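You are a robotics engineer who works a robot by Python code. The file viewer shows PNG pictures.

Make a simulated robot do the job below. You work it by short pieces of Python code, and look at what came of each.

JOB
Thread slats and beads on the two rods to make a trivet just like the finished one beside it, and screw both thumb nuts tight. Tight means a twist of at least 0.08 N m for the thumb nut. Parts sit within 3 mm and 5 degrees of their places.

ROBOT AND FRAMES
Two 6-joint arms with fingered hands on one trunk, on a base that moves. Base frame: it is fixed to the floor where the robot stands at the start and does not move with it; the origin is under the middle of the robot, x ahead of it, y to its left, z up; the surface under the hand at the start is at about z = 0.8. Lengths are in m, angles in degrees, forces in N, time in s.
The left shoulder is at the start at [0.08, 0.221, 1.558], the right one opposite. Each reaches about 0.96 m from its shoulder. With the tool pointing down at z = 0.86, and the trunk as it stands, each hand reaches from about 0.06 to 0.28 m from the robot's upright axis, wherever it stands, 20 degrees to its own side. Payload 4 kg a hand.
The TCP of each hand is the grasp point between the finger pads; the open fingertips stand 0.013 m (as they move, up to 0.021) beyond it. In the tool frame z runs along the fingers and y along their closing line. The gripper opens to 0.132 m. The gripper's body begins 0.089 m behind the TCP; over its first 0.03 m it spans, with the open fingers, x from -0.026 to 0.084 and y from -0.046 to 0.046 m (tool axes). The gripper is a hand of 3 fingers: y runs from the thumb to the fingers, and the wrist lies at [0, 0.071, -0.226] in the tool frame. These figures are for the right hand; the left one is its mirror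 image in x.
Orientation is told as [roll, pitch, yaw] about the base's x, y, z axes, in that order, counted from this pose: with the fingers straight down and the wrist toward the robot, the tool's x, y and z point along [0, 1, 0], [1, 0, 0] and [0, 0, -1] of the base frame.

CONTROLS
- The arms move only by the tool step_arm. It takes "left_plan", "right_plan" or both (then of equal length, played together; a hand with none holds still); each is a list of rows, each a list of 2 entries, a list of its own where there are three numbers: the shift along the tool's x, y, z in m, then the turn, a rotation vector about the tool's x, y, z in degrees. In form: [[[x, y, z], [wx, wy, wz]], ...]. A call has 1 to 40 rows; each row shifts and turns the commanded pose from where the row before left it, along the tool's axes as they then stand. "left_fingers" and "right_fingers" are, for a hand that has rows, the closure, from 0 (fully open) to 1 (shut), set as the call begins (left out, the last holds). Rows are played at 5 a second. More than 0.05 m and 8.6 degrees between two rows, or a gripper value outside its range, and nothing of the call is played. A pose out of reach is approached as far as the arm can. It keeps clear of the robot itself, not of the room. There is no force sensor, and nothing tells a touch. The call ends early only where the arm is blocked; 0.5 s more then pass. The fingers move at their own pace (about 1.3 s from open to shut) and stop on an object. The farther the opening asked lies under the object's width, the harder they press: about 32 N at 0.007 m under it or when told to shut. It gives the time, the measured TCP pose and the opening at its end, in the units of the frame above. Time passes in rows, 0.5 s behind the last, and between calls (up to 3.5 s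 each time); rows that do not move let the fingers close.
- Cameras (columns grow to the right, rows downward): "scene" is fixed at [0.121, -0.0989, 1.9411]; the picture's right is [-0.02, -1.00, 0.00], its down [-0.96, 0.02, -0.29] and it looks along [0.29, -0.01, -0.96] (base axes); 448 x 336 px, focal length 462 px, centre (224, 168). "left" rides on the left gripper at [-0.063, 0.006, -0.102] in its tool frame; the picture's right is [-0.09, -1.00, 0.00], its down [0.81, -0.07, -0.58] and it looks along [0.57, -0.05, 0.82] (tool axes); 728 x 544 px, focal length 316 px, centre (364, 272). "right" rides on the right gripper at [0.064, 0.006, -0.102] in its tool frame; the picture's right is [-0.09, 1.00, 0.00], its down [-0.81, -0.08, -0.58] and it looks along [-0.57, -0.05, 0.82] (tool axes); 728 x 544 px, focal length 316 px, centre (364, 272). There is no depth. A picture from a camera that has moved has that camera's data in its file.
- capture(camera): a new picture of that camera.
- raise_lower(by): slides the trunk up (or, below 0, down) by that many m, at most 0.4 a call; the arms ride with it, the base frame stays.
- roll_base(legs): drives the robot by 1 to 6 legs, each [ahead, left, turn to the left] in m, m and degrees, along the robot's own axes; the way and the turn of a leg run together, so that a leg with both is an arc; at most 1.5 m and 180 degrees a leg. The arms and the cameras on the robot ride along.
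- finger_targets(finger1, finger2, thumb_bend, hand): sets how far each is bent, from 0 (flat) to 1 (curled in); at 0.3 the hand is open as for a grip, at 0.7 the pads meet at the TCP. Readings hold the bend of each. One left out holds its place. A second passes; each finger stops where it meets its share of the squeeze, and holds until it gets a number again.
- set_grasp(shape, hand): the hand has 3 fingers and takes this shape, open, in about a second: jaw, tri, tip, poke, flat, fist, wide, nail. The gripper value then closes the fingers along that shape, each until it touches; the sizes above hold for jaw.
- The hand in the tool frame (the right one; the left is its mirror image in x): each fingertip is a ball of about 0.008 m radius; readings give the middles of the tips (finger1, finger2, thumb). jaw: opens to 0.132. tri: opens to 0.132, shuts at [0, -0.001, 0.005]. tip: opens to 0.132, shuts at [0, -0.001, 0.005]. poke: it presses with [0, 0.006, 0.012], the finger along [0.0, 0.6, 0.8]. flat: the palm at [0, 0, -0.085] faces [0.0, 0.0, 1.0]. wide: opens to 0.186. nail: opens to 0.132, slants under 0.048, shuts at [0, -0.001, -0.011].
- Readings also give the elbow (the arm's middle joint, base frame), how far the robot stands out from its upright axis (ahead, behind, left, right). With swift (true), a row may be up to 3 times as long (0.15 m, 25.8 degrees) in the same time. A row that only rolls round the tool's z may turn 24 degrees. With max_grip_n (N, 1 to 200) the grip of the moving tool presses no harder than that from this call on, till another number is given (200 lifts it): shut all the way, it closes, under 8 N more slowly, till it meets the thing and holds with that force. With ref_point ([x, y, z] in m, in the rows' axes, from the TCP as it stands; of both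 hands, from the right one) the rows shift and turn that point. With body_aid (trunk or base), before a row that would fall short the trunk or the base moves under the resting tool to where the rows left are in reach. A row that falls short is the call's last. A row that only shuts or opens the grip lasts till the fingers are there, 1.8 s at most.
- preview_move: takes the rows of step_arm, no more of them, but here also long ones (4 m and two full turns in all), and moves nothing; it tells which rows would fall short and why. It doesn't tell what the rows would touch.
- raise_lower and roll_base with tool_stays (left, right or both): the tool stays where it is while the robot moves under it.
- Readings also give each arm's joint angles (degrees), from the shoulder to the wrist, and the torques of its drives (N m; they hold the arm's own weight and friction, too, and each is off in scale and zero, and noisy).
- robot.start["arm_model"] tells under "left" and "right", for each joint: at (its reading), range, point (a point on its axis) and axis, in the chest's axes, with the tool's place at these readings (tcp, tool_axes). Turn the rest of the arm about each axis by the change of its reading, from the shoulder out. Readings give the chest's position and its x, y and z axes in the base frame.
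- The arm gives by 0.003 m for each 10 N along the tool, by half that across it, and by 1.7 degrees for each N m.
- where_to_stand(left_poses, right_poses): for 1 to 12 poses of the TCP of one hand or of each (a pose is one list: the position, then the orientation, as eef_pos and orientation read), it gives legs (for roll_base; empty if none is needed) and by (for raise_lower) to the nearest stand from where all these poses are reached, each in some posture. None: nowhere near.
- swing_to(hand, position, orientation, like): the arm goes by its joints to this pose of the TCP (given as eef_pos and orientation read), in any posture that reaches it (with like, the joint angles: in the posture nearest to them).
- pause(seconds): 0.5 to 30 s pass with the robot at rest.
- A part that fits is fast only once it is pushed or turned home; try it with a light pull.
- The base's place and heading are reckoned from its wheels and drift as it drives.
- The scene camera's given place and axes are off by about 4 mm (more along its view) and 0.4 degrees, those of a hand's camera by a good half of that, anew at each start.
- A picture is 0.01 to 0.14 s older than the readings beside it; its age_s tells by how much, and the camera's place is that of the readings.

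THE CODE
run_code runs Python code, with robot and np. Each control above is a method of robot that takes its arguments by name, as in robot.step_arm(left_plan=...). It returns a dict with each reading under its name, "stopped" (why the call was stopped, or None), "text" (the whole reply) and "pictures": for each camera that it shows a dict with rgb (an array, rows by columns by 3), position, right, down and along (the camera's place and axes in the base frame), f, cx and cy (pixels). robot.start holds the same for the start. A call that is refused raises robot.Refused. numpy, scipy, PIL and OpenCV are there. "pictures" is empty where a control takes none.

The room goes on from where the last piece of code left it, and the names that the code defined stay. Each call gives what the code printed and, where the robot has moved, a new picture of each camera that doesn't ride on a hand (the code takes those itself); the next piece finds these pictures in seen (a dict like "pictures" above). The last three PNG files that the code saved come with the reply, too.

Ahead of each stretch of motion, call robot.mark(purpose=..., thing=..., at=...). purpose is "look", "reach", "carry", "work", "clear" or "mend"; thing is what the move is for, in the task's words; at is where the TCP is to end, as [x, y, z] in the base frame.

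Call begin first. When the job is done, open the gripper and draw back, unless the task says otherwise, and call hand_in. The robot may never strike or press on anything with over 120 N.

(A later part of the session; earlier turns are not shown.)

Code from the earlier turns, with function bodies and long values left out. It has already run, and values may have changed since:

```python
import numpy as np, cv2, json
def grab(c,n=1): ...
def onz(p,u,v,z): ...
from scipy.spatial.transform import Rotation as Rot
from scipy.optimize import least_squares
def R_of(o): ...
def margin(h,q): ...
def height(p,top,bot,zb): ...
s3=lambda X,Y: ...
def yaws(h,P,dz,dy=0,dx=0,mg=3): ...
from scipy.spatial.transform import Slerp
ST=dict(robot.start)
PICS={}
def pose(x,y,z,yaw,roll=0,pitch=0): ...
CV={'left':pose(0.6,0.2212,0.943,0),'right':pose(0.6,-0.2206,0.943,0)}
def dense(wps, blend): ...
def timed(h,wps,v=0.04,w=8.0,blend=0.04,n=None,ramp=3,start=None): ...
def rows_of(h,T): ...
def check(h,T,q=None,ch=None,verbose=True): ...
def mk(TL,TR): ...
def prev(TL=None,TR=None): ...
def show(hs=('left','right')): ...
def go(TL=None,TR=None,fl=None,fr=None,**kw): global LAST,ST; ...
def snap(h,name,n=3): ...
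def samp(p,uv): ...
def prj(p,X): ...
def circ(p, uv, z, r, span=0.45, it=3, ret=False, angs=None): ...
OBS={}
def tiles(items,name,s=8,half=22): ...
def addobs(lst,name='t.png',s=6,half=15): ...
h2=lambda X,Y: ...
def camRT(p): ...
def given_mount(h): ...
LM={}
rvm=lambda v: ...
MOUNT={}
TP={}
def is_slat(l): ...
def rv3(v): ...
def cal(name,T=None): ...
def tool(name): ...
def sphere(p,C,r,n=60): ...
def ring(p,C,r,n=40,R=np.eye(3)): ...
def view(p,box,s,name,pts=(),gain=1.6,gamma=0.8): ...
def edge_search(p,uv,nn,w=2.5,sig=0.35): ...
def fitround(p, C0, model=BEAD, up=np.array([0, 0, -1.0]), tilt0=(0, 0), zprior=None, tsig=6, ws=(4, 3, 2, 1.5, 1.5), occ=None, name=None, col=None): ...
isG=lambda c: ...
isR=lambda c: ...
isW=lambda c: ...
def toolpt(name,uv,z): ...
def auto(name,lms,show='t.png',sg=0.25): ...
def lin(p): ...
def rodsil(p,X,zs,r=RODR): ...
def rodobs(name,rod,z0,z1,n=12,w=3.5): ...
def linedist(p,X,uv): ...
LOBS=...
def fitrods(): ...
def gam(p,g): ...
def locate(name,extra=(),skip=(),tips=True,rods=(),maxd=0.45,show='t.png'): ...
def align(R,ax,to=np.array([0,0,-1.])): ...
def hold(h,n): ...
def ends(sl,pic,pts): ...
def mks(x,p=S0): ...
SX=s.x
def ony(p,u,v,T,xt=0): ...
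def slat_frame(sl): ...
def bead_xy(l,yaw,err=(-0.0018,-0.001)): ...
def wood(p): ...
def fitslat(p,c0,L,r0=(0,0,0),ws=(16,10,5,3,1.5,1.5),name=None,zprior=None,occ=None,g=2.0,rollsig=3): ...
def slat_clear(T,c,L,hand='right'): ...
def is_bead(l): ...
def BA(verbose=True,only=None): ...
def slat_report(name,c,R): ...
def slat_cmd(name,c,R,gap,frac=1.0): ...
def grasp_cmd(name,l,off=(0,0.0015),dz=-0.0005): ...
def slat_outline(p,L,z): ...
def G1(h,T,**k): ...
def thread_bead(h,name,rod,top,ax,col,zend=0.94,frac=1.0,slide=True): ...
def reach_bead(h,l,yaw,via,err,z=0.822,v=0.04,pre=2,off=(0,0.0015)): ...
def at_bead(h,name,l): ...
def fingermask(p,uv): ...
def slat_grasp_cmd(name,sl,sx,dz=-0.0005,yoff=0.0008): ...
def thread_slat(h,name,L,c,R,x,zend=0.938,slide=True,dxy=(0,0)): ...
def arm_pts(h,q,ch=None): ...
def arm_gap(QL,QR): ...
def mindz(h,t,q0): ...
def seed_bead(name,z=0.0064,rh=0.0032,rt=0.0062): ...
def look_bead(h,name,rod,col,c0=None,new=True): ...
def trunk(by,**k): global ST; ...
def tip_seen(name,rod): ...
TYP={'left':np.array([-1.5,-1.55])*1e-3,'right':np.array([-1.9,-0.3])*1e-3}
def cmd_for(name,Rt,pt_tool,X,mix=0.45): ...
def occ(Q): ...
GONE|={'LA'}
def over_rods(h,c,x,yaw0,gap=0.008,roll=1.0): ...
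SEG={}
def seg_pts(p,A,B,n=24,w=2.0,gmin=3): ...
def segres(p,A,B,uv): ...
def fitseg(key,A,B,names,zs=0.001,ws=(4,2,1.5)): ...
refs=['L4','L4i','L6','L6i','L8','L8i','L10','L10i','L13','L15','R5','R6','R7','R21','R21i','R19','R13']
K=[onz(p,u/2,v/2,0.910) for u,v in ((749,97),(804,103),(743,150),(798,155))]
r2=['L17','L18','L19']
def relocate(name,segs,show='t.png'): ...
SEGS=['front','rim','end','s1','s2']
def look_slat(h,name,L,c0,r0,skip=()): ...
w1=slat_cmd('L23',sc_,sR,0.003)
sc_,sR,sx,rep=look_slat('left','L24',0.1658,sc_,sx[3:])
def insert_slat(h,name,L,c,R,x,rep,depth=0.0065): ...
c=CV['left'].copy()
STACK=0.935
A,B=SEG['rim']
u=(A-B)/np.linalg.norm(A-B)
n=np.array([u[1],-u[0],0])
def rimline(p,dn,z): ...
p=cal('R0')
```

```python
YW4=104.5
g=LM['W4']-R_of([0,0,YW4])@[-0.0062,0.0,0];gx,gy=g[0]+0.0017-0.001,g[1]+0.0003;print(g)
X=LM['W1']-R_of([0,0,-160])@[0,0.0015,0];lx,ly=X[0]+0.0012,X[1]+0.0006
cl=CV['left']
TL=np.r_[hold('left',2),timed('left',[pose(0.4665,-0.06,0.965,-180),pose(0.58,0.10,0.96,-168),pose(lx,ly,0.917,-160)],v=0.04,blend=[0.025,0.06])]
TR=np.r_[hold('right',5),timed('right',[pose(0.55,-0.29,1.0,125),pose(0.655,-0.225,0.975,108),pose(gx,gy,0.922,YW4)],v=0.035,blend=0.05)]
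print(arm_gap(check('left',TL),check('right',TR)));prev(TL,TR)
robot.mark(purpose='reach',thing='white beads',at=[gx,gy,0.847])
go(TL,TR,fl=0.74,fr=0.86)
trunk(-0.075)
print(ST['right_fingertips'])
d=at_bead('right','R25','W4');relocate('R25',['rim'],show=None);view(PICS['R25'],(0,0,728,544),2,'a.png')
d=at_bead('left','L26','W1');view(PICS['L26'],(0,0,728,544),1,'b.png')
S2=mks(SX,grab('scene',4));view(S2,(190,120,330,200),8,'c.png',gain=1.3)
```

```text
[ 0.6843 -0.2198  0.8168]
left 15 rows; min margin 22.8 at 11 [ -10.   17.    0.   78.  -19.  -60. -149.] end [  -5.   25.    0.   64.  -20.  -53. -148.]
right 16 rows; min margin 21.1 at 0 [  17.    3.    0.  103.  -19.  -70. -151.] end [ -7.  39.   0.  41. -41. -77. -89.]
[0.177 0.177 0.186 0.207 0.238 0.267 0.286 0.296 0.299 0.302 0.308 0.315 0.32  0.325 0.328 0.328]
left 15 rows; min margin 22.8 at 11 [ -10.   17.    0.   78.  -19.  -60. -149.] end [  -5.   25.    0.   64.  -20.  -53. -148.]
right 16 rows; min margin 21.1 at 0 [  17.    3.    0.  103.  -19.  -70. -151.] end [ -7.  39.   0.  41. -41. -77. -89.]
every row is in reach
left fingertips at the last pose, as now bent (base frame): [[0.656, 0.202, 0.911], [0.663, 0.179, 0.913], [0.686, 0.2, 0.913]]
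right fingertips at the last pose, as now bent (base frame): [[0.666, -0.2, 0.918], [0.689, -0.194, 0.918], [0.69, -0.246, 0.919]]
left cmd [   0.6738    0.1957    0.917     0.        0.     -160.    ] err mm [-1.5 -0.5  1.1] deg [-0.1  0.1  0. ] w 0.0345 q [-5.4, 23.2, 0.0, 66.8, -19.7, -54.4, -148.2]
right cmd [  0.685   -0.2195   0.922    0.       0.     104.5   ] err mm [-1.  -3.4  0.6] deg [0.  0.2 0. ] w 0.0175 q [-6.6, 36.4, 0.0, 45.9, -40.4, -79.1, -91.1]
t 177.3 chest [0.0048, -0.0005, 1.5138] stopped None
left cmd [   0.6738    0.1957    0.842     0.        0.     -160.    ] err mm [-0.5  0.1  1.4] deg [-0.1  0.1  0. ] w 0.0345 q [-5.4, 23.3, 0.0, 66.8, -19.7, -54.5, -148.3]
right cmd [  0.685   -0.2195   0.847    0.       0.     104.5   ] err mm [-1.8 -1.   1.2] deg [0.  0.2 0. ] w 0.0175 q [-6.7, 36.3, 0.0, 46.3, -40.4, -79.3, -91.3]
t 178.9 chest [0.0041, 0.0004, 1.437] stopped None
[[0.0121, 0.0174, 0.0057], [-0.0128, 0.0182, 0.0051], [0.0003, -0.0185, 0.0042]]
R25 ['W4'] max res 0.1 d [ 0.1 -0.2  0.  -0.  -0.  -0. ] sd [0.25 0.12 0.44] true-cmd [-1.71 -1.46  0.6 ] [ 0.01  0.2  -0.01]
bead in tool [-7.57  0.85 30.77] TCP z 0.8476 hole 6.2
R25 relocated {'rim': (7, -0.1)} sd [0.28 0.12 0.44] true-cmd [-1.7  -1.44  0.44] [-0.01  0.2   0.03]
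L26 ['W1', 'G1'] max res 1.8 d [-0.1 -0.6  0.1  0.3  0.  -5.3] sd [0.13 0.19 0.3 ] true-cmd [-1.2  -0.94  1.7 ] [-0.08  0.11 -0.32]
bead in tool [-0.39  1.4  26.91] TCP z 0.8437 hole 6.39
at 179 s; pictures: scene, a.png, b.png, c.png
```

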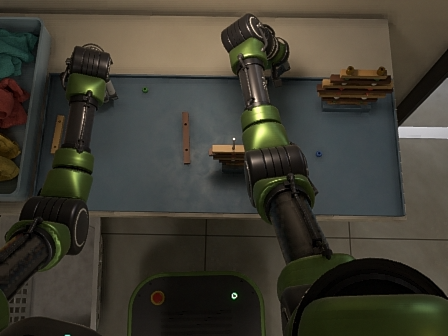

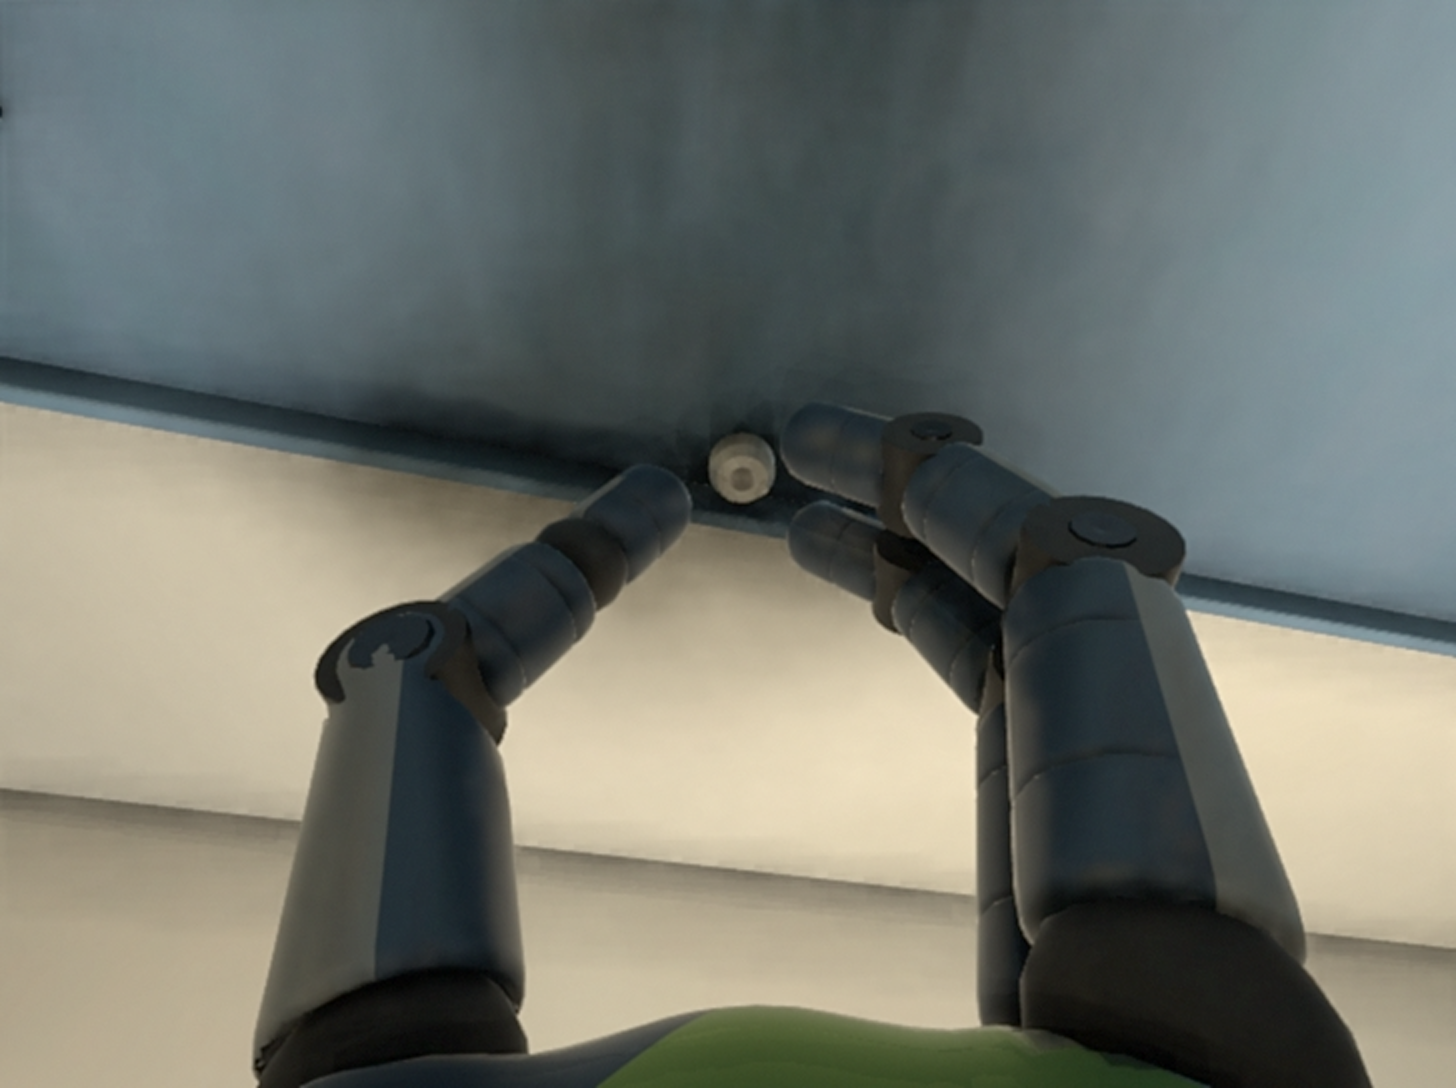

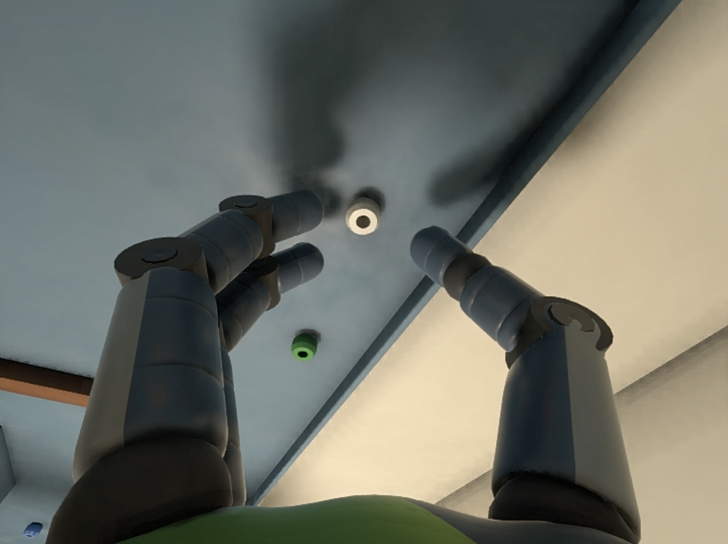

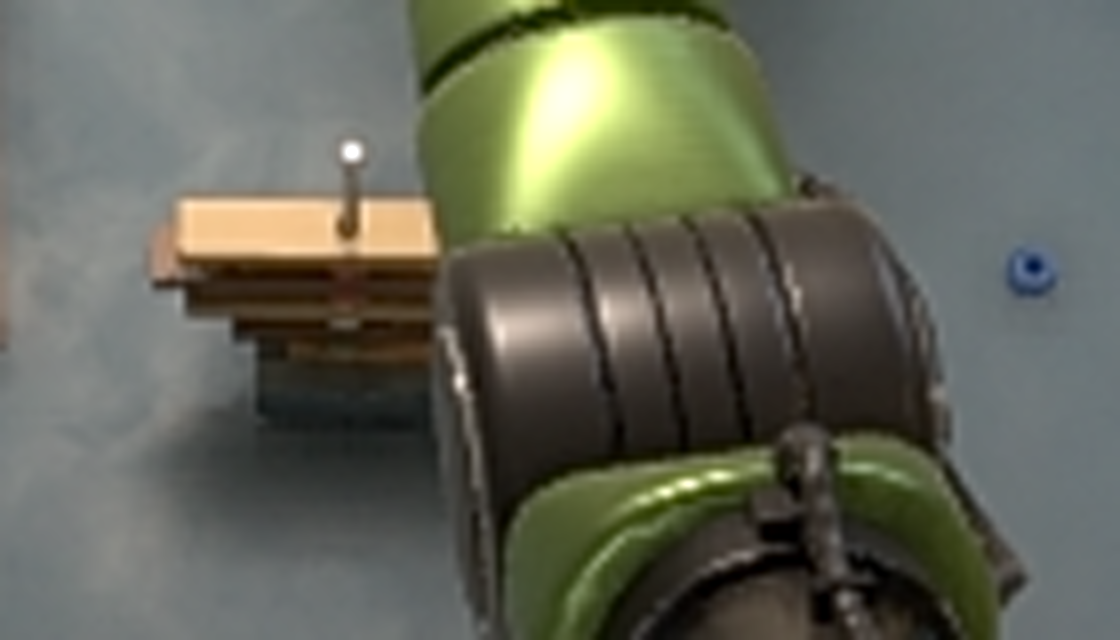

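```python
OBS.pop(('L26','G1'));p=cal('L26');locate('L26',extra=('W1',),skip=('G1',),show=None)
addobs([('L26','G1',(302,354)),('R20','G1',(372,478))],name='t.png');LM['G1']=onz(cal('L26'),*OBS['L26','G1'][:2],0.8168);print('G1',LM['G1'],onz(cal('R20'),*OBS['R20','G1'][:2],0.8168))
ZG={'left':0.8237,'right':0.8237}
cr=grasp_cmd('R25','W4',off=(-0.0062,0.0));cl=grasp_cmd('L26','W1');print(cr,cl)
w=cr.copy();w[2]=0.842
TR=timed('right',[w,cr],v=0.004,blend=0.002,ramp=2);TL=timed('left',[cl],v=0.005,ramp=2)
Q=check('right',TR);check('left',TL);print(arm_pts('right',Q[-1])[:12:2])
robot.mark(purpose='reach',thing='white bead',at=cr[:3].tolist())
go(TL,TR)
d=at_bead('right','R26','W4');view(PICS['R26'],(250,160,500,340),5,'a.png',gain=2.5);print(ST['right_fingertips'],ST['right_joint torques'])
d=at_bead('left','L27','W1')
```

```text
L26 ['W1'] max res 0.1 d [-0.  -0.5  0.2 -0.1  0.   0. ] sd [0.14 0.23 0.48] true-cmd [-1.12 -0.9   1.76] [-0.11  0.11 -0.01]
L26 G1 [302.91 354.4 ] d 6.20 e 0.05
R20 G1 [372.99 478.64] d 5.97 e 0.33
G1 [0.6757 0.0987 0.8168] [0.6725 0.0951 0.8168]
[  0.686   -0.2183   0.8228   0.       0.     104.5   ] [   0.6737    0.196     0.8214    0.        0.     -160.    ]
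right 8 rows; min margin 30.3 at 7 [ -7.  41.   0.  32. -42. -73. -85.] end [ -7.  41.   0.  32. -42. -73. -85.]
left 6 rows; min margin 24.3 at 0 [  -5.   24.    0.   64.  -20.  -53. -148.] end [  -5.   25.    0.   60.  -21.  -50. -146.]
[[ 0.353  -0.1875  1.1809]
 [ 0.4103 -0.1807  1.1568]
 [ 0.4676 -0.1738  1.1327]
 [ 0.525  -0.167   1.1086]
 [ 0.5823 -0.1601  1.0846]
 [ 0.6396 -0.1533  1.0605]]
left cmd [   0.6737    0.196     0.8214    0.        0.     -160.    ] err mm [-1.5 -0.4  2.1] deg [-0.1  0.1  0. ] w 0.0345 q [-5.5, 23.8, 0.0, 62.5, -20.7, -51.0, -146.6]
right cmd [  0.686   -0.2183   0.8228   0.       0.     104.5   ] err mm [-0.7 -0.6 -0.7] deg [0.  0.3 0. ] w 0.0175 q [-6.8, 39.1, 0.0, 37.0, -41.4, -74.5, -86.8]
t 181.0 chest [0.0041, 0.0004, 1.437] stopped None
R26 ['W4'] max res 0.2 d [-0.4 -0.4 -0.3 -0.   0.  -0. ] sd [0.32 0.1  0.48] true-cmd [-1.08 -1.03 -0.06] [-0.02  0.3  -0.01]
bead in tool [-5.54 -0.24  5.86] TCP z 0.8227 hole 6.31
[[0.0121, 0.0174, 0.0057], [-0.0128, 0.0182, 0.0051], [0.0003, -0.0185, 0.0042]] [1.3, 19.35, -0.51, 5.26, -1.08, -0.07, 0.45]
L27 ['W1', 'G1'] max res 0.3 d [ 0.3 -0.2 -0.3  0.5  0.   0.3] sd [0.1  0.18 0.26] true-cmd [-1.26 -1.26  1.67] [-0.06  0.04 -0.02]
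bead in tool [-0.31  1.23  6.31] TCP z 0.8231 hole 6.49
at 181 s; pictures: scene, t.png, a.png
```

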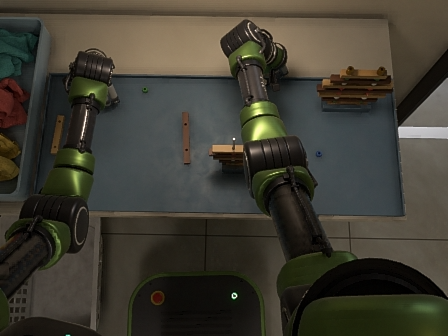

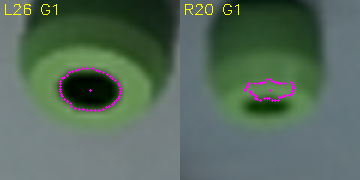

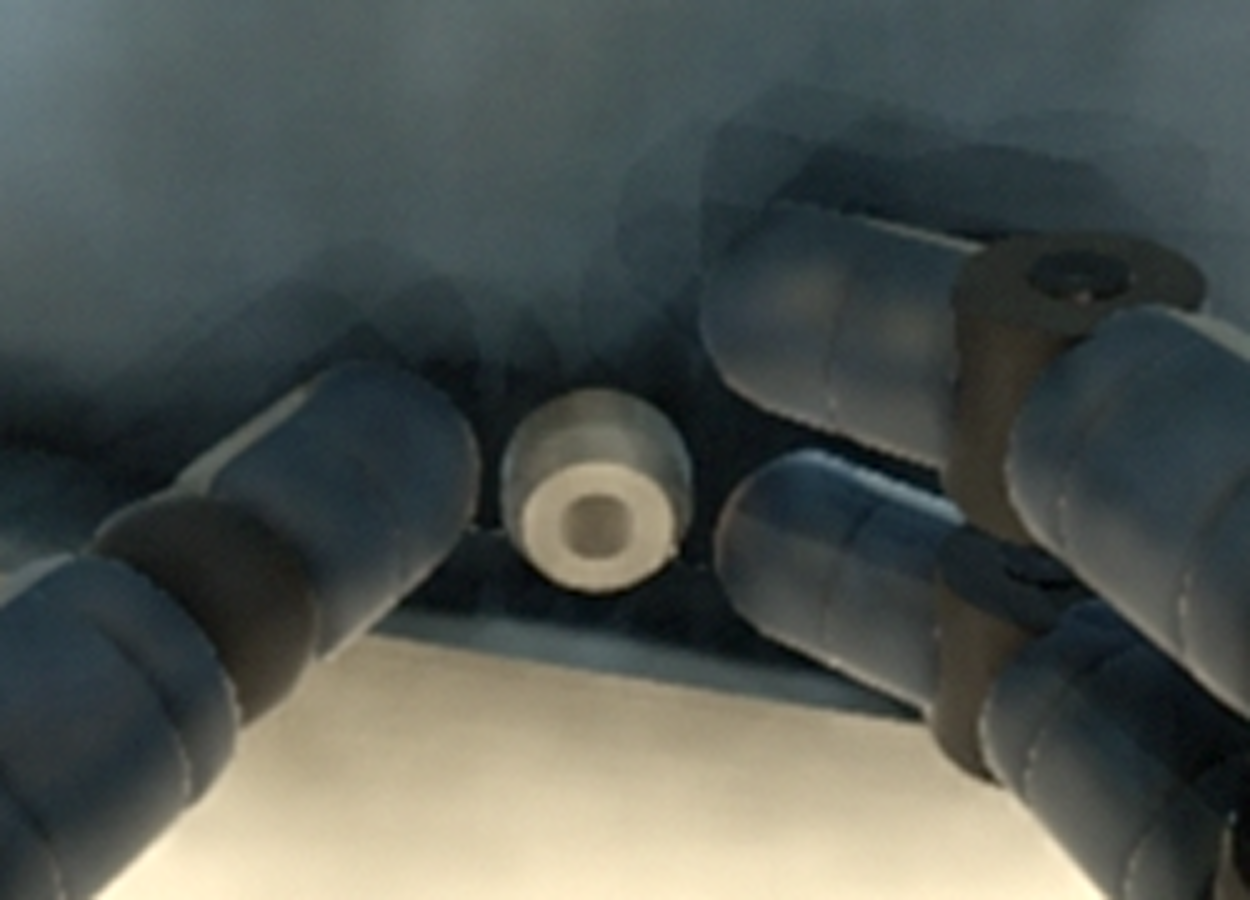

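```python
OBS.pop(('R20','G1'))
t0_,a0_,_=fitround(gam(tool('R26'),2.1),[-0.0055,-0.0002,0.0059],col=isW)
go(None,hold('right',7),fr=1.0,max_grip_n=5);print(ST['right_bend'],ST['right_fingertips'])
p=snap('right','R27');view(p,(290,180,460,320),7,'a.png',gain=2.5)
c0=seed_bead('R27');print(c0)
t1_,a1_,_=fitround(gam(tool('R27'),2.1),c0,col=isW,name='d.png')
```

```text
top [-6.94 -0.28  7.95] tilt [0.1 0.2] bottom [-6.91 -0.3  19.95] med 0.46 n 189
right cmd [  0.686   -0.2183   0.8228   0.       0.     104.5   ] err mm [-0.8 -0.5 -0.6] deg [0.  0.2 0. ] w 0.0055 q [-6.8, 39.1, 0.0, 37.0, -41.4, -74.5, -86.8]
t 182.5 chest [0.004, 0.0004, 1.437] stopped None
[0.72, 0.66, 0.68] [[0.0116, 0.0042, 0.0037], [-0.0131, 0.0146, 0.0066], [-0.0003, -0.012, 0.0035]]
[-0.0067  0.0011  0.0064]
top [-8.74  1.39  9.65] tilt [5.  0.9] bottom [-8.55  0.34 21.61] med 0.6 n 173
at 183 s; pictures: scene, a.png, d.png
```

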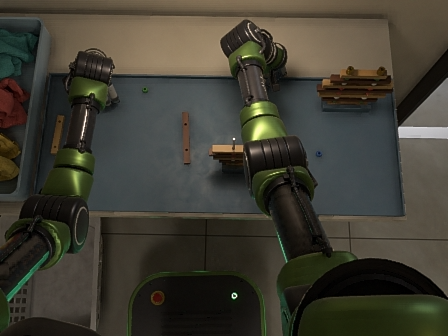

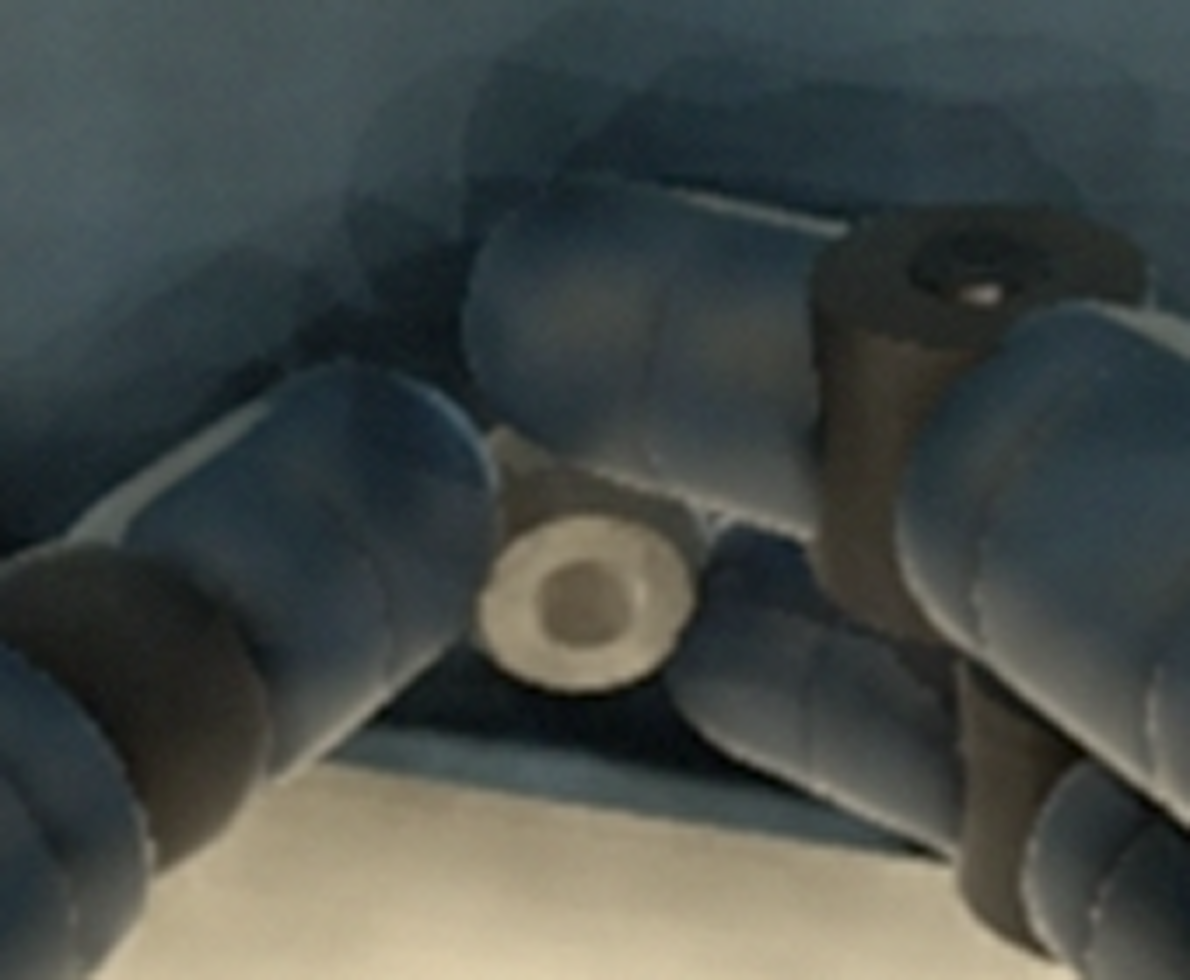

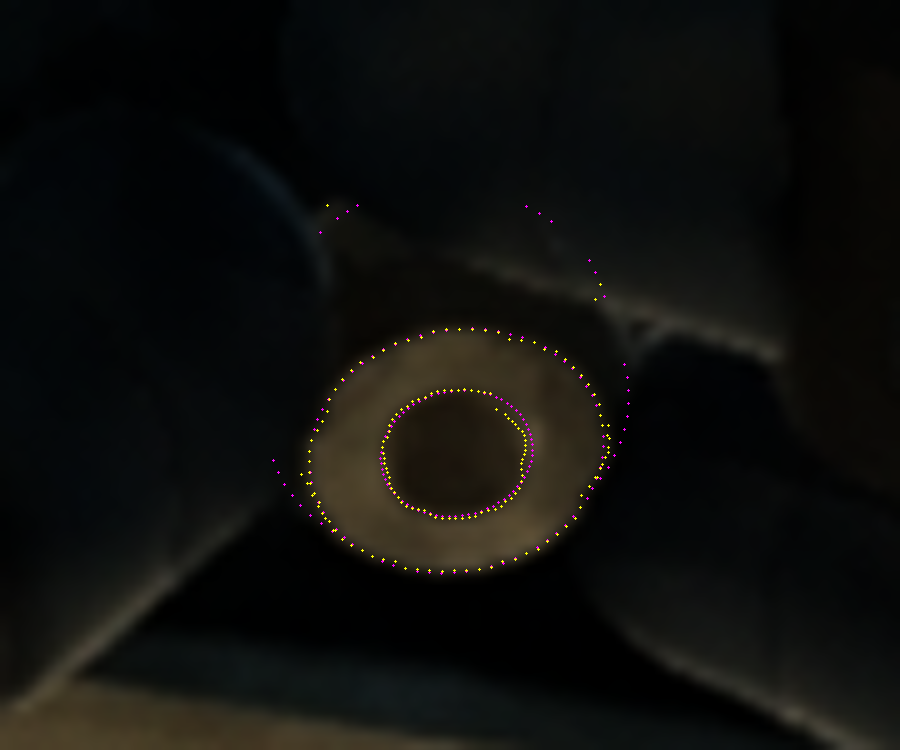

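```python
robot.mark(purpose='carry',thing='white bead',at=[0.46,-0.197,1.02])
TR=timed('right',[pose(0.6855,-0.2183,0.84,104.5),pose(0.676,-0.2183,0.875,106)],v=0.012,n=6,ramp=2)
print(TR.round(4))
go(hold('left',len(TR)),TR,fl=1.0,max_grip_n=5)
GONE.add('W4')
p=snap('right','R28');view(p,(310,180,430,290),6,'a.png',gain=1.6)
p=snap('left','L28');view(p,(310,180,430,290),6,'b.png',gain=1.6)
print({k:ST[k] for k in ST if 'bend' in k or 'fingertips' in k})
t,a,tl=fitround(gam(tool('R28'),2.1),np.array([-0.0064,0.0012,0.0062]),col=isW,zprior=(0.0062,0.0003),name='c.png',tilt0=(2,0))
t,a,tl=fitround(gam(tool('L28'),2.1),seed_bead('L28'),col=isW,tilt0=(2,0))
```

```text
[[  0.6858  -0.2183   0.8267   0.       0.     104.5004]
 [  0.6852  -0.2183   0.8346   0.       0.     104.5854]
 [  0.6835  -0.2183   0.8443   0.       0.     104.8224]
 [  0.6815  -0.2183   0.854    0.       0.     105.1416]
 [  0.6791  -0.2183   0.8636   0.       0.     105.5135]
 [  0.677   -0.2183   0.8712   0.       0.     105.8366]
 [  0.676   -0.2183   0.875    0.       0.     106.    ]]
left cmd [   0.6737    0.196     0.8214    0.        0.     -160.    ] err mm [-1.6 -1.6  1.6] deg [-0.1  0.1  0. ] w 0.005 q [-5.4, 23.8, 0.0, 62.7, -20.7, -51.1, -146.7]
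right cmd [  0.676   -0.2183   0.875    0.       0.     106.    ] err mm [-2.3 -2.2  1.1] deg [ 0.1  0.1 -0.1] w 0.0054 q [-6.9, 32.5, 0.0, 57.5, -39.7, -84.2, -96.9]
t 184.5 chest [0.0041, 0.0004, 1.4369] stopped None
{'left_bend': [0.69, 0.69, 0.68], 'left_fingertips': [[-0.0123, 0.0101, 0.0052], [0.0113, 0.0095, 0.0049], [-0.0004, -0.0125, 0.004]], 'right_bend': [0.72, 0.66, 0.68], 'right_fingertips': [[0.0116, 0.0042, 0.0037], [-0.0131, 0.0146, 0.0066], [-0.0003, -0.012, 0.0035]]}
top [-6.41  1.5   6.24] tilt [4.7 4.1] bottom [-5.55  0.53 18.17] med 0.57 n 166
top [-0.66  2.21  5.84] tilt [ 2.2 -1.4] bottom [-0.96  1.75 17.83] med 0.53 n 172
at 185 s; pictures: scene, a.png, b.png, c.png
```

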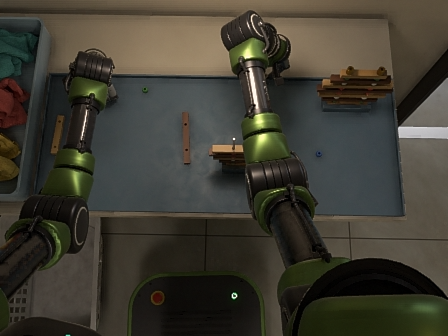

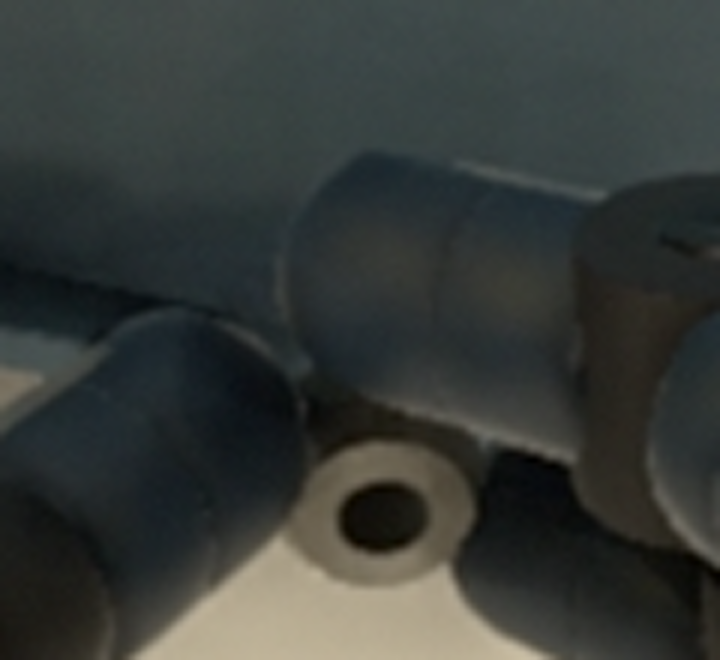

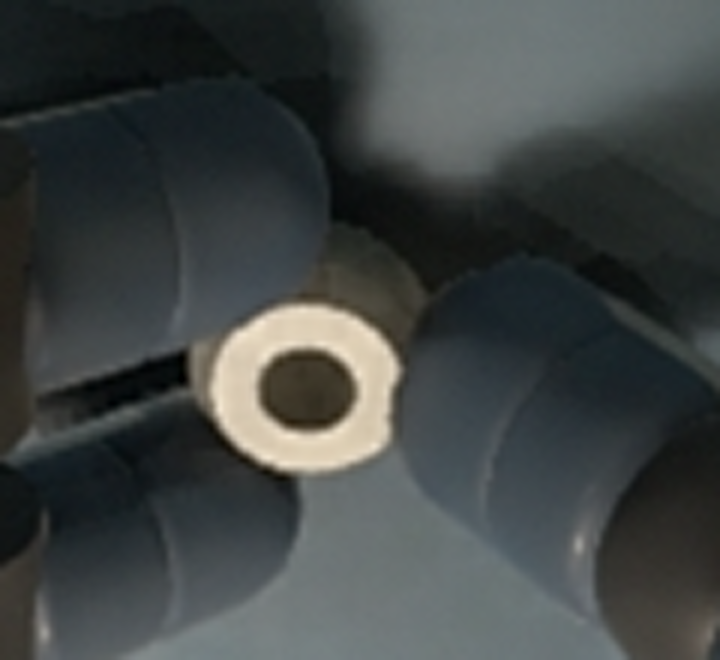

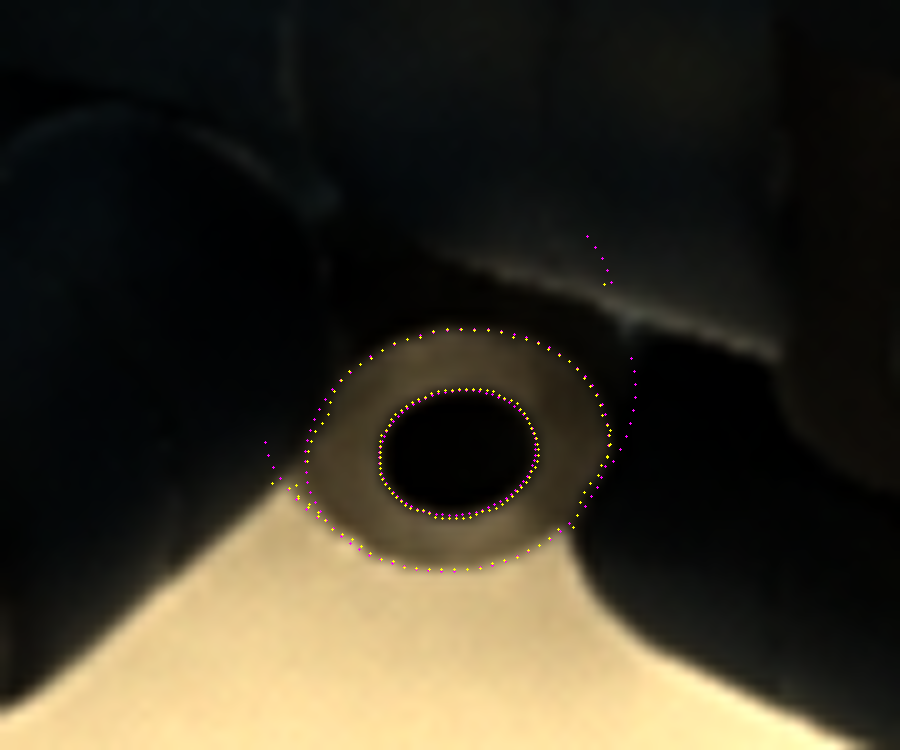

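```python
GONE.add('W1')
Rt=R_of([0,0,160]);X=LM['tipR']+[0,0,0.008]-Rt@np.array([-0.0058,0.0008,0.0182]);X[:2]-=TYP['right'];print(X)
TR=timed('right',[pose(0.63,-0.222,0.99,118),pose(0.50,-0.21,1.05,152),pose(X[0],X[1],1.045,160),pose(*X,160)],v=0.04,w=8,blend=[0.06,0.04,0.015])
TL=timed('left',[pose(0.672,0.195,0.87,-160),pose(0.60,0.14,0.97,-163),pose(0.52,0.07,1.02,-168)],v=0.03,blend=[0.03,0.06],n=len(TR))
QL=check('left',TL);QR=check('right',TR);print(arm_gap(QL,QR));print(TR.round(3))
```

```text
[ 0.461  -0.2027  1.022 ]
left 13 rows; min margin 19.4 at 7 [ -14.   15.    0.  101.  -19.  -80. -153.] end [ -24.   11.    0.  115.  -22.  -92. -152.]
right 12 rows; min margin 12.5 at 10 [  -8.   -0.    0.  131.  -17.  -94. -160.] end [  -8.   -1.    0.  130.  -17.  -92. -159.]
[0.33  0.331 0.33  0.325 0.318 0.31  0.302 0.295 0.287 0.274 0.259 0.246 0.241]
[[  0.672  -0.219   0.885   0.      0.    106.996]
 [  0.665  -0.219   0.904   0.      0.    108.989]
 [  0.653  -0.22    0.932   0.      0.    111.977]
 [  0.637  -0.221   0.964   0.      0.    116.291]
 [  0.613  -0.22    0.991   0.      0.    122.485]
 [  0.585  -0.218   1.01    0.      0.    129.679]
 [  0.558  -0.215   1.023   0.      0.    136.88 ]
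 [  0.53   -0.213   1.036   0.      0.    144.082]
 [  0.501  -0.21    1.046   0.      0.    151.283]
 [  0.473  -0.205   1.046   0.      0.    157.452]
 [  0.461  -0.203   1.032   0.      0.    159.981]
 [  0.461  -0.203   1.022   0.      0.    160.   ]]
at 185 s; pictures: none, as the robot has not moved
```

```python
robot.mark(purpose='carry',thing='white bead',at=X.round(3).tolist())
TR=timed('right',[pose(0.63,-0.222,0.99,118),pose(0.50,-0.21,1.05,152),pose(X[0],X[1],1.045,160),pose(*X,160)],v=0.04,w=8,blend=[0.06,0.04,0.015],n=14)
TL=timed('left',[pose(0.672,0.195,0.87,-160),pose(0.60,0.14,0.97,-163),pose(0.52,0.07,1.02,-168)],v=0.03,blend=[0.03,0.06],n=len(TR))
go(TL,TR)
p=snap('right','R29');view(p,(0,0,728,544),2,'a.png',gain=1.4)
T=locate('R29',rods=[('tipR',STACK+0.02,0.98)],skip=('tipR',),show=None);relocate('R29',SEGS,show=None)
top,ax,tl=fitround(gam(tool('R29'),2.1),np.array([-0.0064,0.0014,0.0062]),col=isW,name='c.png',tilt0=(2,0))
top,ax,tl=fitround(gam(tool('R29'),2.1),np.array([-0.0064,0.0014,0.0062]),col=isW,zprior=(0.0062,0.0003),name='d.png',tilt0=(2,0))
T=TP['R29'];bb=top+ax*0.012;print('bottom - tip',(T[0]+T[1]@bb-LM['tipR'])*1e3,'axis',T[1]@ax)
view(p,(310,150,430,290),6,'b.png',[prj(cal('R29'),LM['tipR'])],gain=1.6)
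```

```text
left cmd [   0.52    0.07    1.02    0.      0.   -168.  ] err mm [-1.7  0.1  1. ] deg [ 0.  -0.2  0.1] w 0.0038 q [-24.4, 10.2, 0.0, 116.1, -22.5, -91.7, -151.3]
right cmd [  0.461   -0.2027   1.022    0.       0.     160.    ] err mm [-2.7 -2.2  0.8] deg [-0.2  0.1  0.1] w 0.0045 q [-7.5, -2.0, 0.0, 131.5, -17.4, -92.5, -159.2]
t 187.9 chest [0.0024, -0.0003, 1.4374] stopped None
R29 tipR width 5.35 off []
R29 ['G4', 'B1', 'tipL'] max res 0.6 d [ 0.2  0.3  0.4  0.1 -0.6  0.4] sd [0.18 0.26 0.24] true-cmd [-2.16 -2.28  1.12] [-0.19 -0.03  0.08]
R29 relocated {'front': (12, 0.06), 'rim': (14, -0.09)} sd [0.19 0.24 0.2 ] true-cmd [-2.16 -2.25  0.97] [-0.21 -0.04  0.04]
top [-6.35  1.19  6.22] tilt [4.3 2.6] bottom [-5.81  0.3  18.18] med 0.44 n 159
top [-6.33  1.2   6.2 ] tilt [4.3 2.6] bottom [-5.79  0.3  18.16] med 0.43 n 159
bottom - tip [ 0.2094 -2.1871  8.995 ] axis [ 0.0553 -0.0712 -0.9959]
at 188 s; pictures: scene, c.png, d.png, b.png
```

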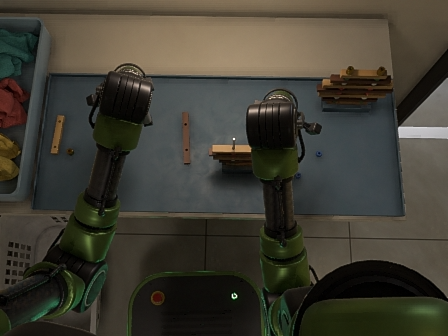

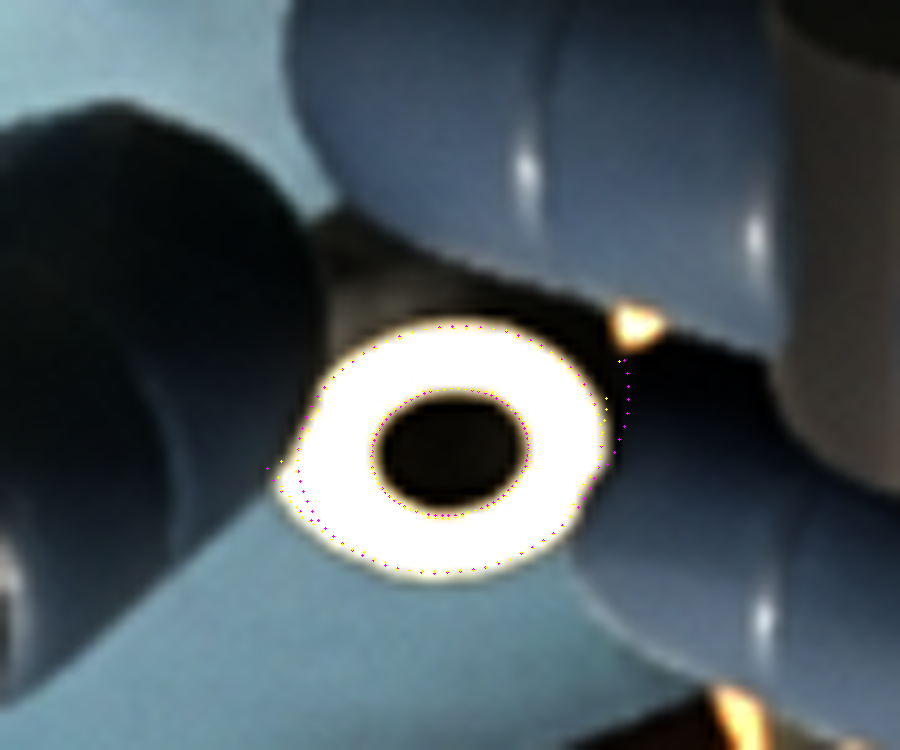

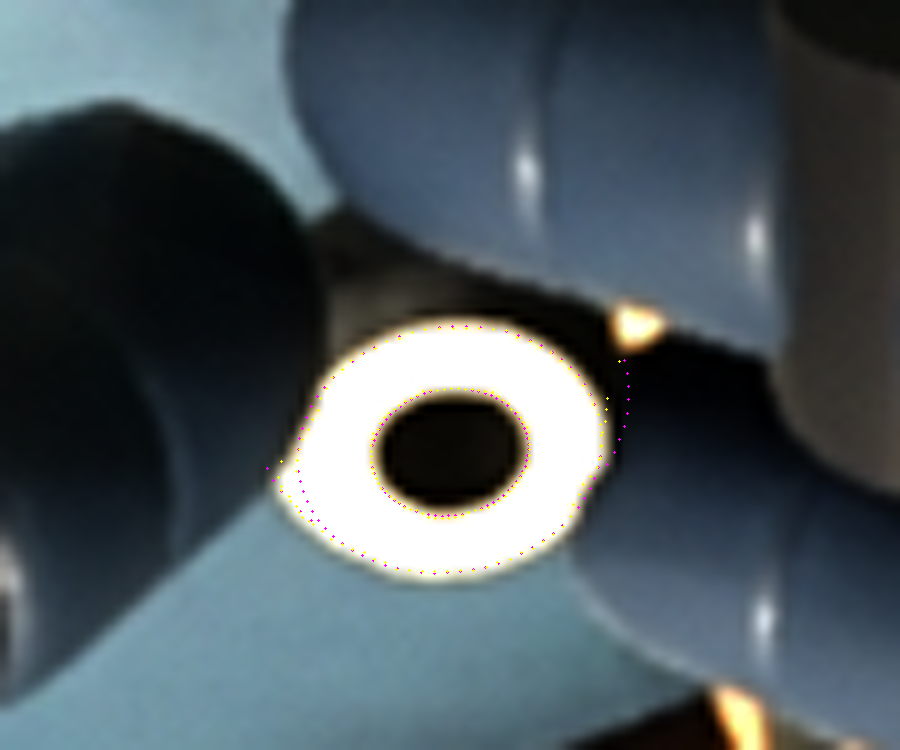

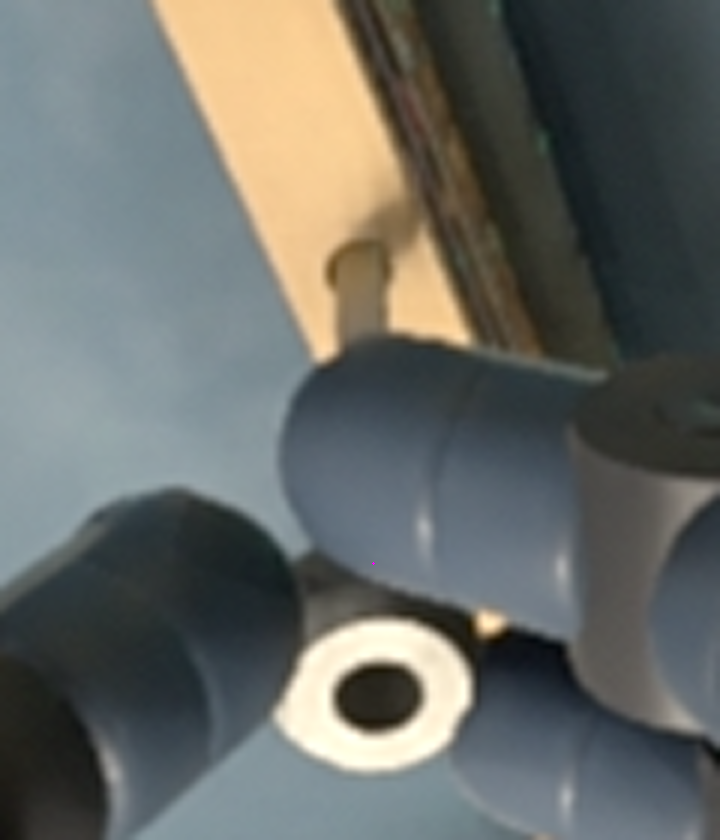

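```python
T=TP['R29'];Rt=align(T[1],ax);Rt=Slerp([0,1],Rot.from_matrix([T[1],Rt]))(0.7).as_matrix()
w1=cmd_for('R29',Rt,bb,LM['tipR']+[0,0,0.003]);print(w1)
Tj=timed('right',[w1],v=0.004,w=2,ramp=1);check('right',Tj)
G1('right',Tj)
p=snap('right','R30')
T=locate('R30',rods=[('tipR',STACK+0.002,0.98)],skip=('tipR',),show=None);relocate('R30',SEGS,show=None)
top,ax,tl=fitround(gam(tool('R30'),2.1),top,col=isW,name='d.png',tilt0=(2,0))
T=TP['R30'];bb=top+ax*0.012;print('bottom - tip',(T[0]+T[1]@bb-LM['tipR'])*1e3,'axis',T[1]@ax)
view(p,(310,150,430,290),6,'b.png',[prj(cal('R30'),LM['tipR'])],gain=1.6)
```

```text
[  0.4614  -0.2023   1.0158  -1.9334  -3.0619 160.0574]
right 3 rows; min margin 13.1 at 1 [  -6.   -0.    0.  129.  -15.  -93. -159.] end [  -6.   -0.    0.  129.  -14.  -94. -159.]
right cmd [  0.4614  -0.2023   1.0158  -1.9334  -3.0619 160.0574] err mm [-2.  -4.1 -0.1] deg [ 0.  -0.1  0. ] w 0.0045 q [-5.2, -1.2, 0.0, 130.1, -13.4, -93.7, -159.3]
t 188.9 chest [0.0024, -0.0004, 1.4374] stopped None
R30 tipR width 5.29 off [-0.3 -0.3 -0.3 -0.5]
R30 ['G4', 'D1a', 'tipL'] max res 0.8 d [-0.4  1.   0.5  0.2  0.1 -0.9] sd [0.14 0.31 0.27] true-cmd [-2.22 -2.56  1.3 ] [ 0.1  -0.12 -0.02]
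R30 relocated {'front': (12, 0.12), 'rim': (12, 0.04)} sd [0.15 0.3  0.19] true-cmd [-2.26 -2.42  1.21] [ 0.07 -0.2  -0.02]
top [-6.47  1.19  6.41] tilt [4.2 2.4] bottom [-5.96  0.32 18.37] med 0.44 n 160
bottom - tip [-0.1264 -0.7849  3.0708] axis [ 0.0186 -0.0135 -0.9997]
at 189 s; pictures: scene, d.png, b.png
```

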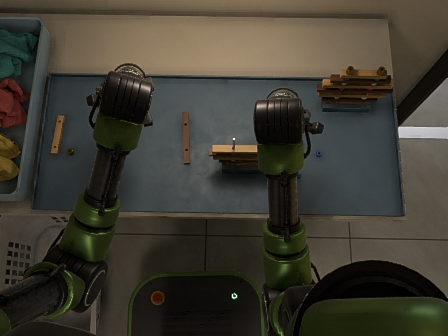

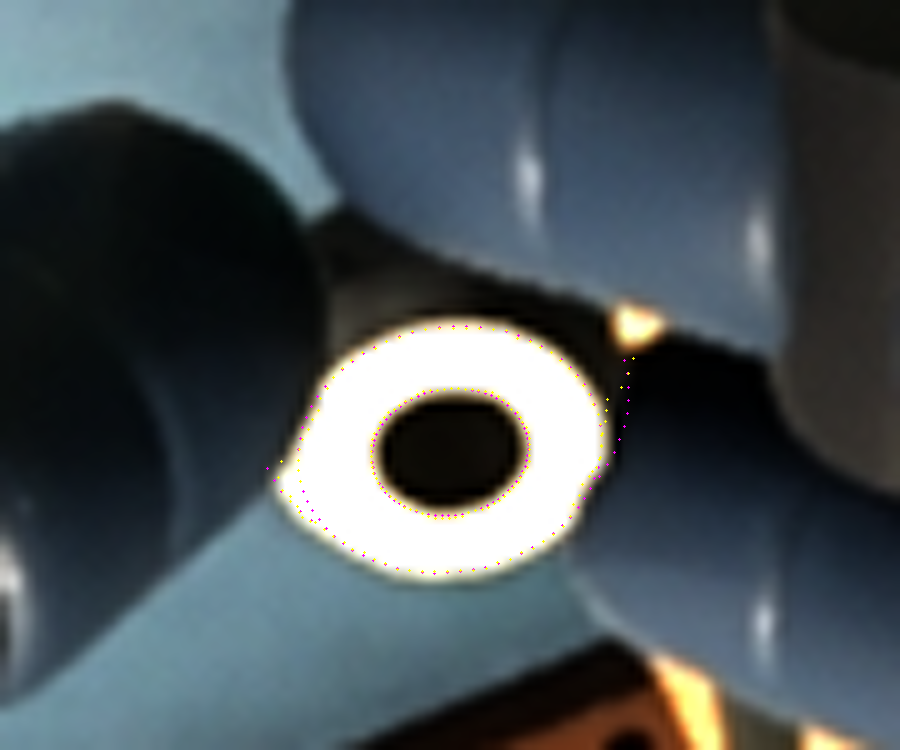

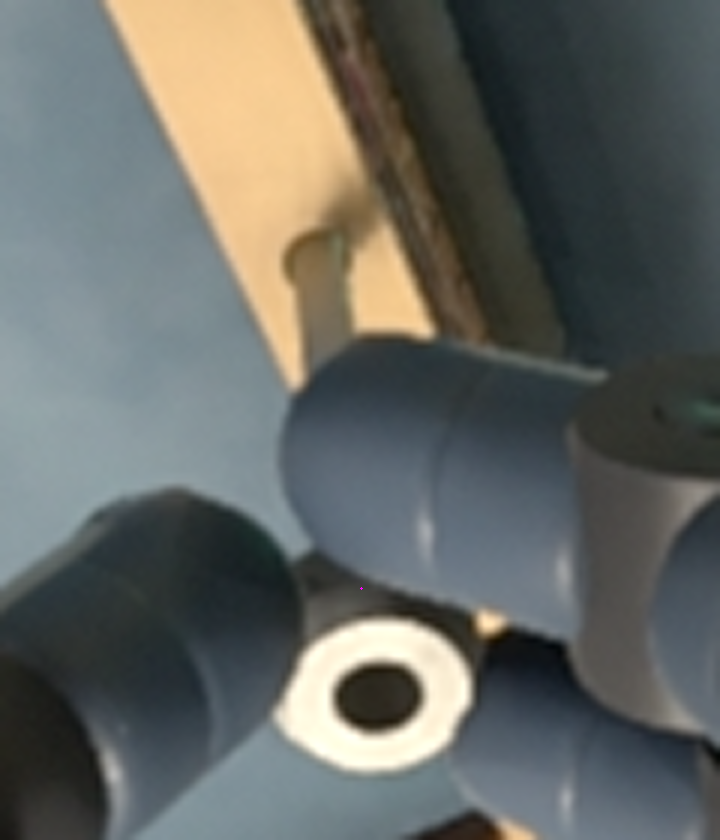

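```python
w1=CV['right'].copy();w1[:3]+=[0.0001,0.0006,-0.001];w2=w1.copy();w2[2]-=0.0085
G1('right',timed('right',[w1,w2],v=0.0022,blend=0.0005,ramp=1))
def bead_in(h,name,rod,top,ax,col):
    p=snap(h,name);locate(name,skip=(rod,),show=None);T2=relocate(name,SEGS,show=None)
    t2,a2,_=fitround(gam(tool(name),2.1),top,tilt0=np.degrees([-ax[1],ax[0]]),col=col)
    u0=prj(tool(name),top);u1=prj(tool(name),t2);d=(T2[0]+T2[1]@(t2+a2*0.012)-LM[rod])*1e3
    print('bottom-tip',d,'shift px',u1-u0,'turn',np.degrees(np.linalg.norm(a2-ax)))
    view(p,(310,180,430,290),6,'b.png',gain=1.3)
    return not(d[2]>-3.3 or np.linalg.norm(u1-u0)>1.6 or np.degrees(np.linalg.norm(a2-ax))>4)
print(bead_in('right','R31','tipR',top,ax,isW))
```

```text
right cmd [  0.4615  -0.2017   1.0063  -1.9334  -3.0619 160.0574] err mm [-2.1 -3.   0.3] deg [ 0.1 -0.2  0. ] w 0.0045 q [-5.2, -2.0, 0.0, 129.0, -13.3, -91.9, -158.8]
t 190.5 chest [0.0022, -0.0004, 1.4374] stopped None
R31 ['G4', 'tipL'] max res 0.2 d [ 0.3  0.4  0.3  0.3 -0.7  0.3] sd [0.17 0.26 0.23] true-cmd [-1.79 -2.69  1.17] [ 0.11 -0.2   0.02]
R31 relocated {'front': (12, 0.07), 'rim': (12, 0.05), 's2': (5, -0.96)} sd [0.18 0.25 0.18] true-cmd [-1.89 -2.65  1.11] [ 0.1  -0.23  0.05]
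top [-6.43  1.2   6.34] tilt [4.1 2.5] bottom [-5.91  0.33 18.3 ] med 0.43 n 159
bottom-tip [ 0.3233 -0.4544 -6.4652] shift px [0.0031 0.0029] turn 0.06054860747817608
True
at 190 s; pictures: scene, b.png
```

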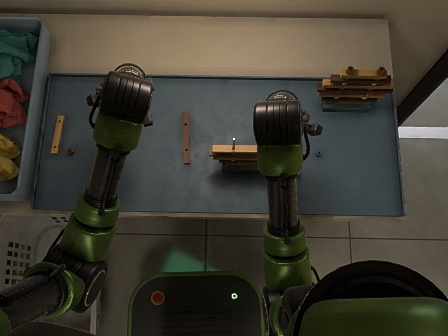

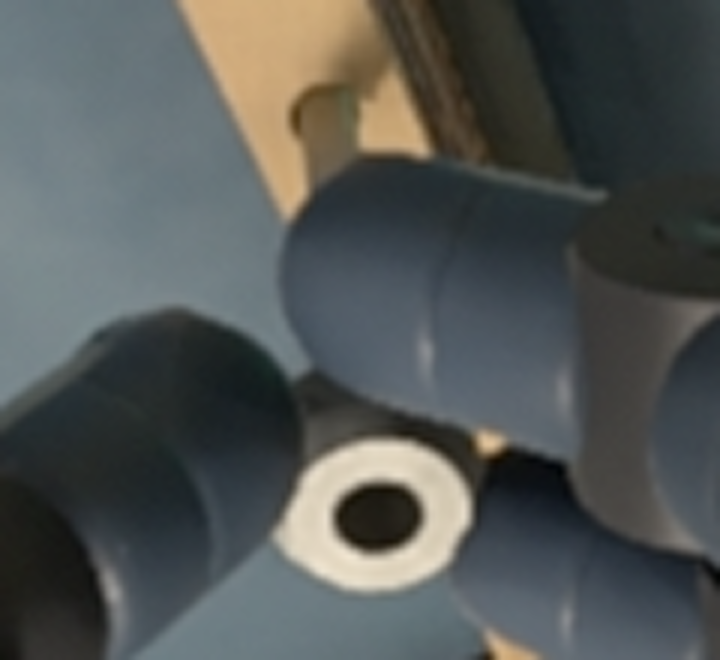

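```python
c=CV['right'].copy();c[2]=0.9565;c[0]-=0.0002;c[1]+=0.0003
Tj=timed('right',[c],v=0.014);check('right',Tj);G1('right',Tj)
p=snap('right','R31d',1);view(p,(290,150,460,330),4,'c.png',gain=1.3)
```

```text
right 7 rows; min margin 13.8 at 0 [  -6.   -1.    0.  127.  -14.  -91. -158.] end [  -6.   -5.    0.  122.  -14.  -83. -156.]
right cmd [  0.4613  -0.2014   0.9565  -1.9334  -3.0619 160.0574] err mm [-2.1 -1.2  0.6] deg [ 0.1 -0.2  0. ] w 0.0045 q [-5.3, -5.6, 0.0, 123.6, -13.5, -83.1, -156.6]
t 192.2 chest [0.0022, -0.0004, 1.4374] stopped None
at 192 s; pictures: scene, c.png
```

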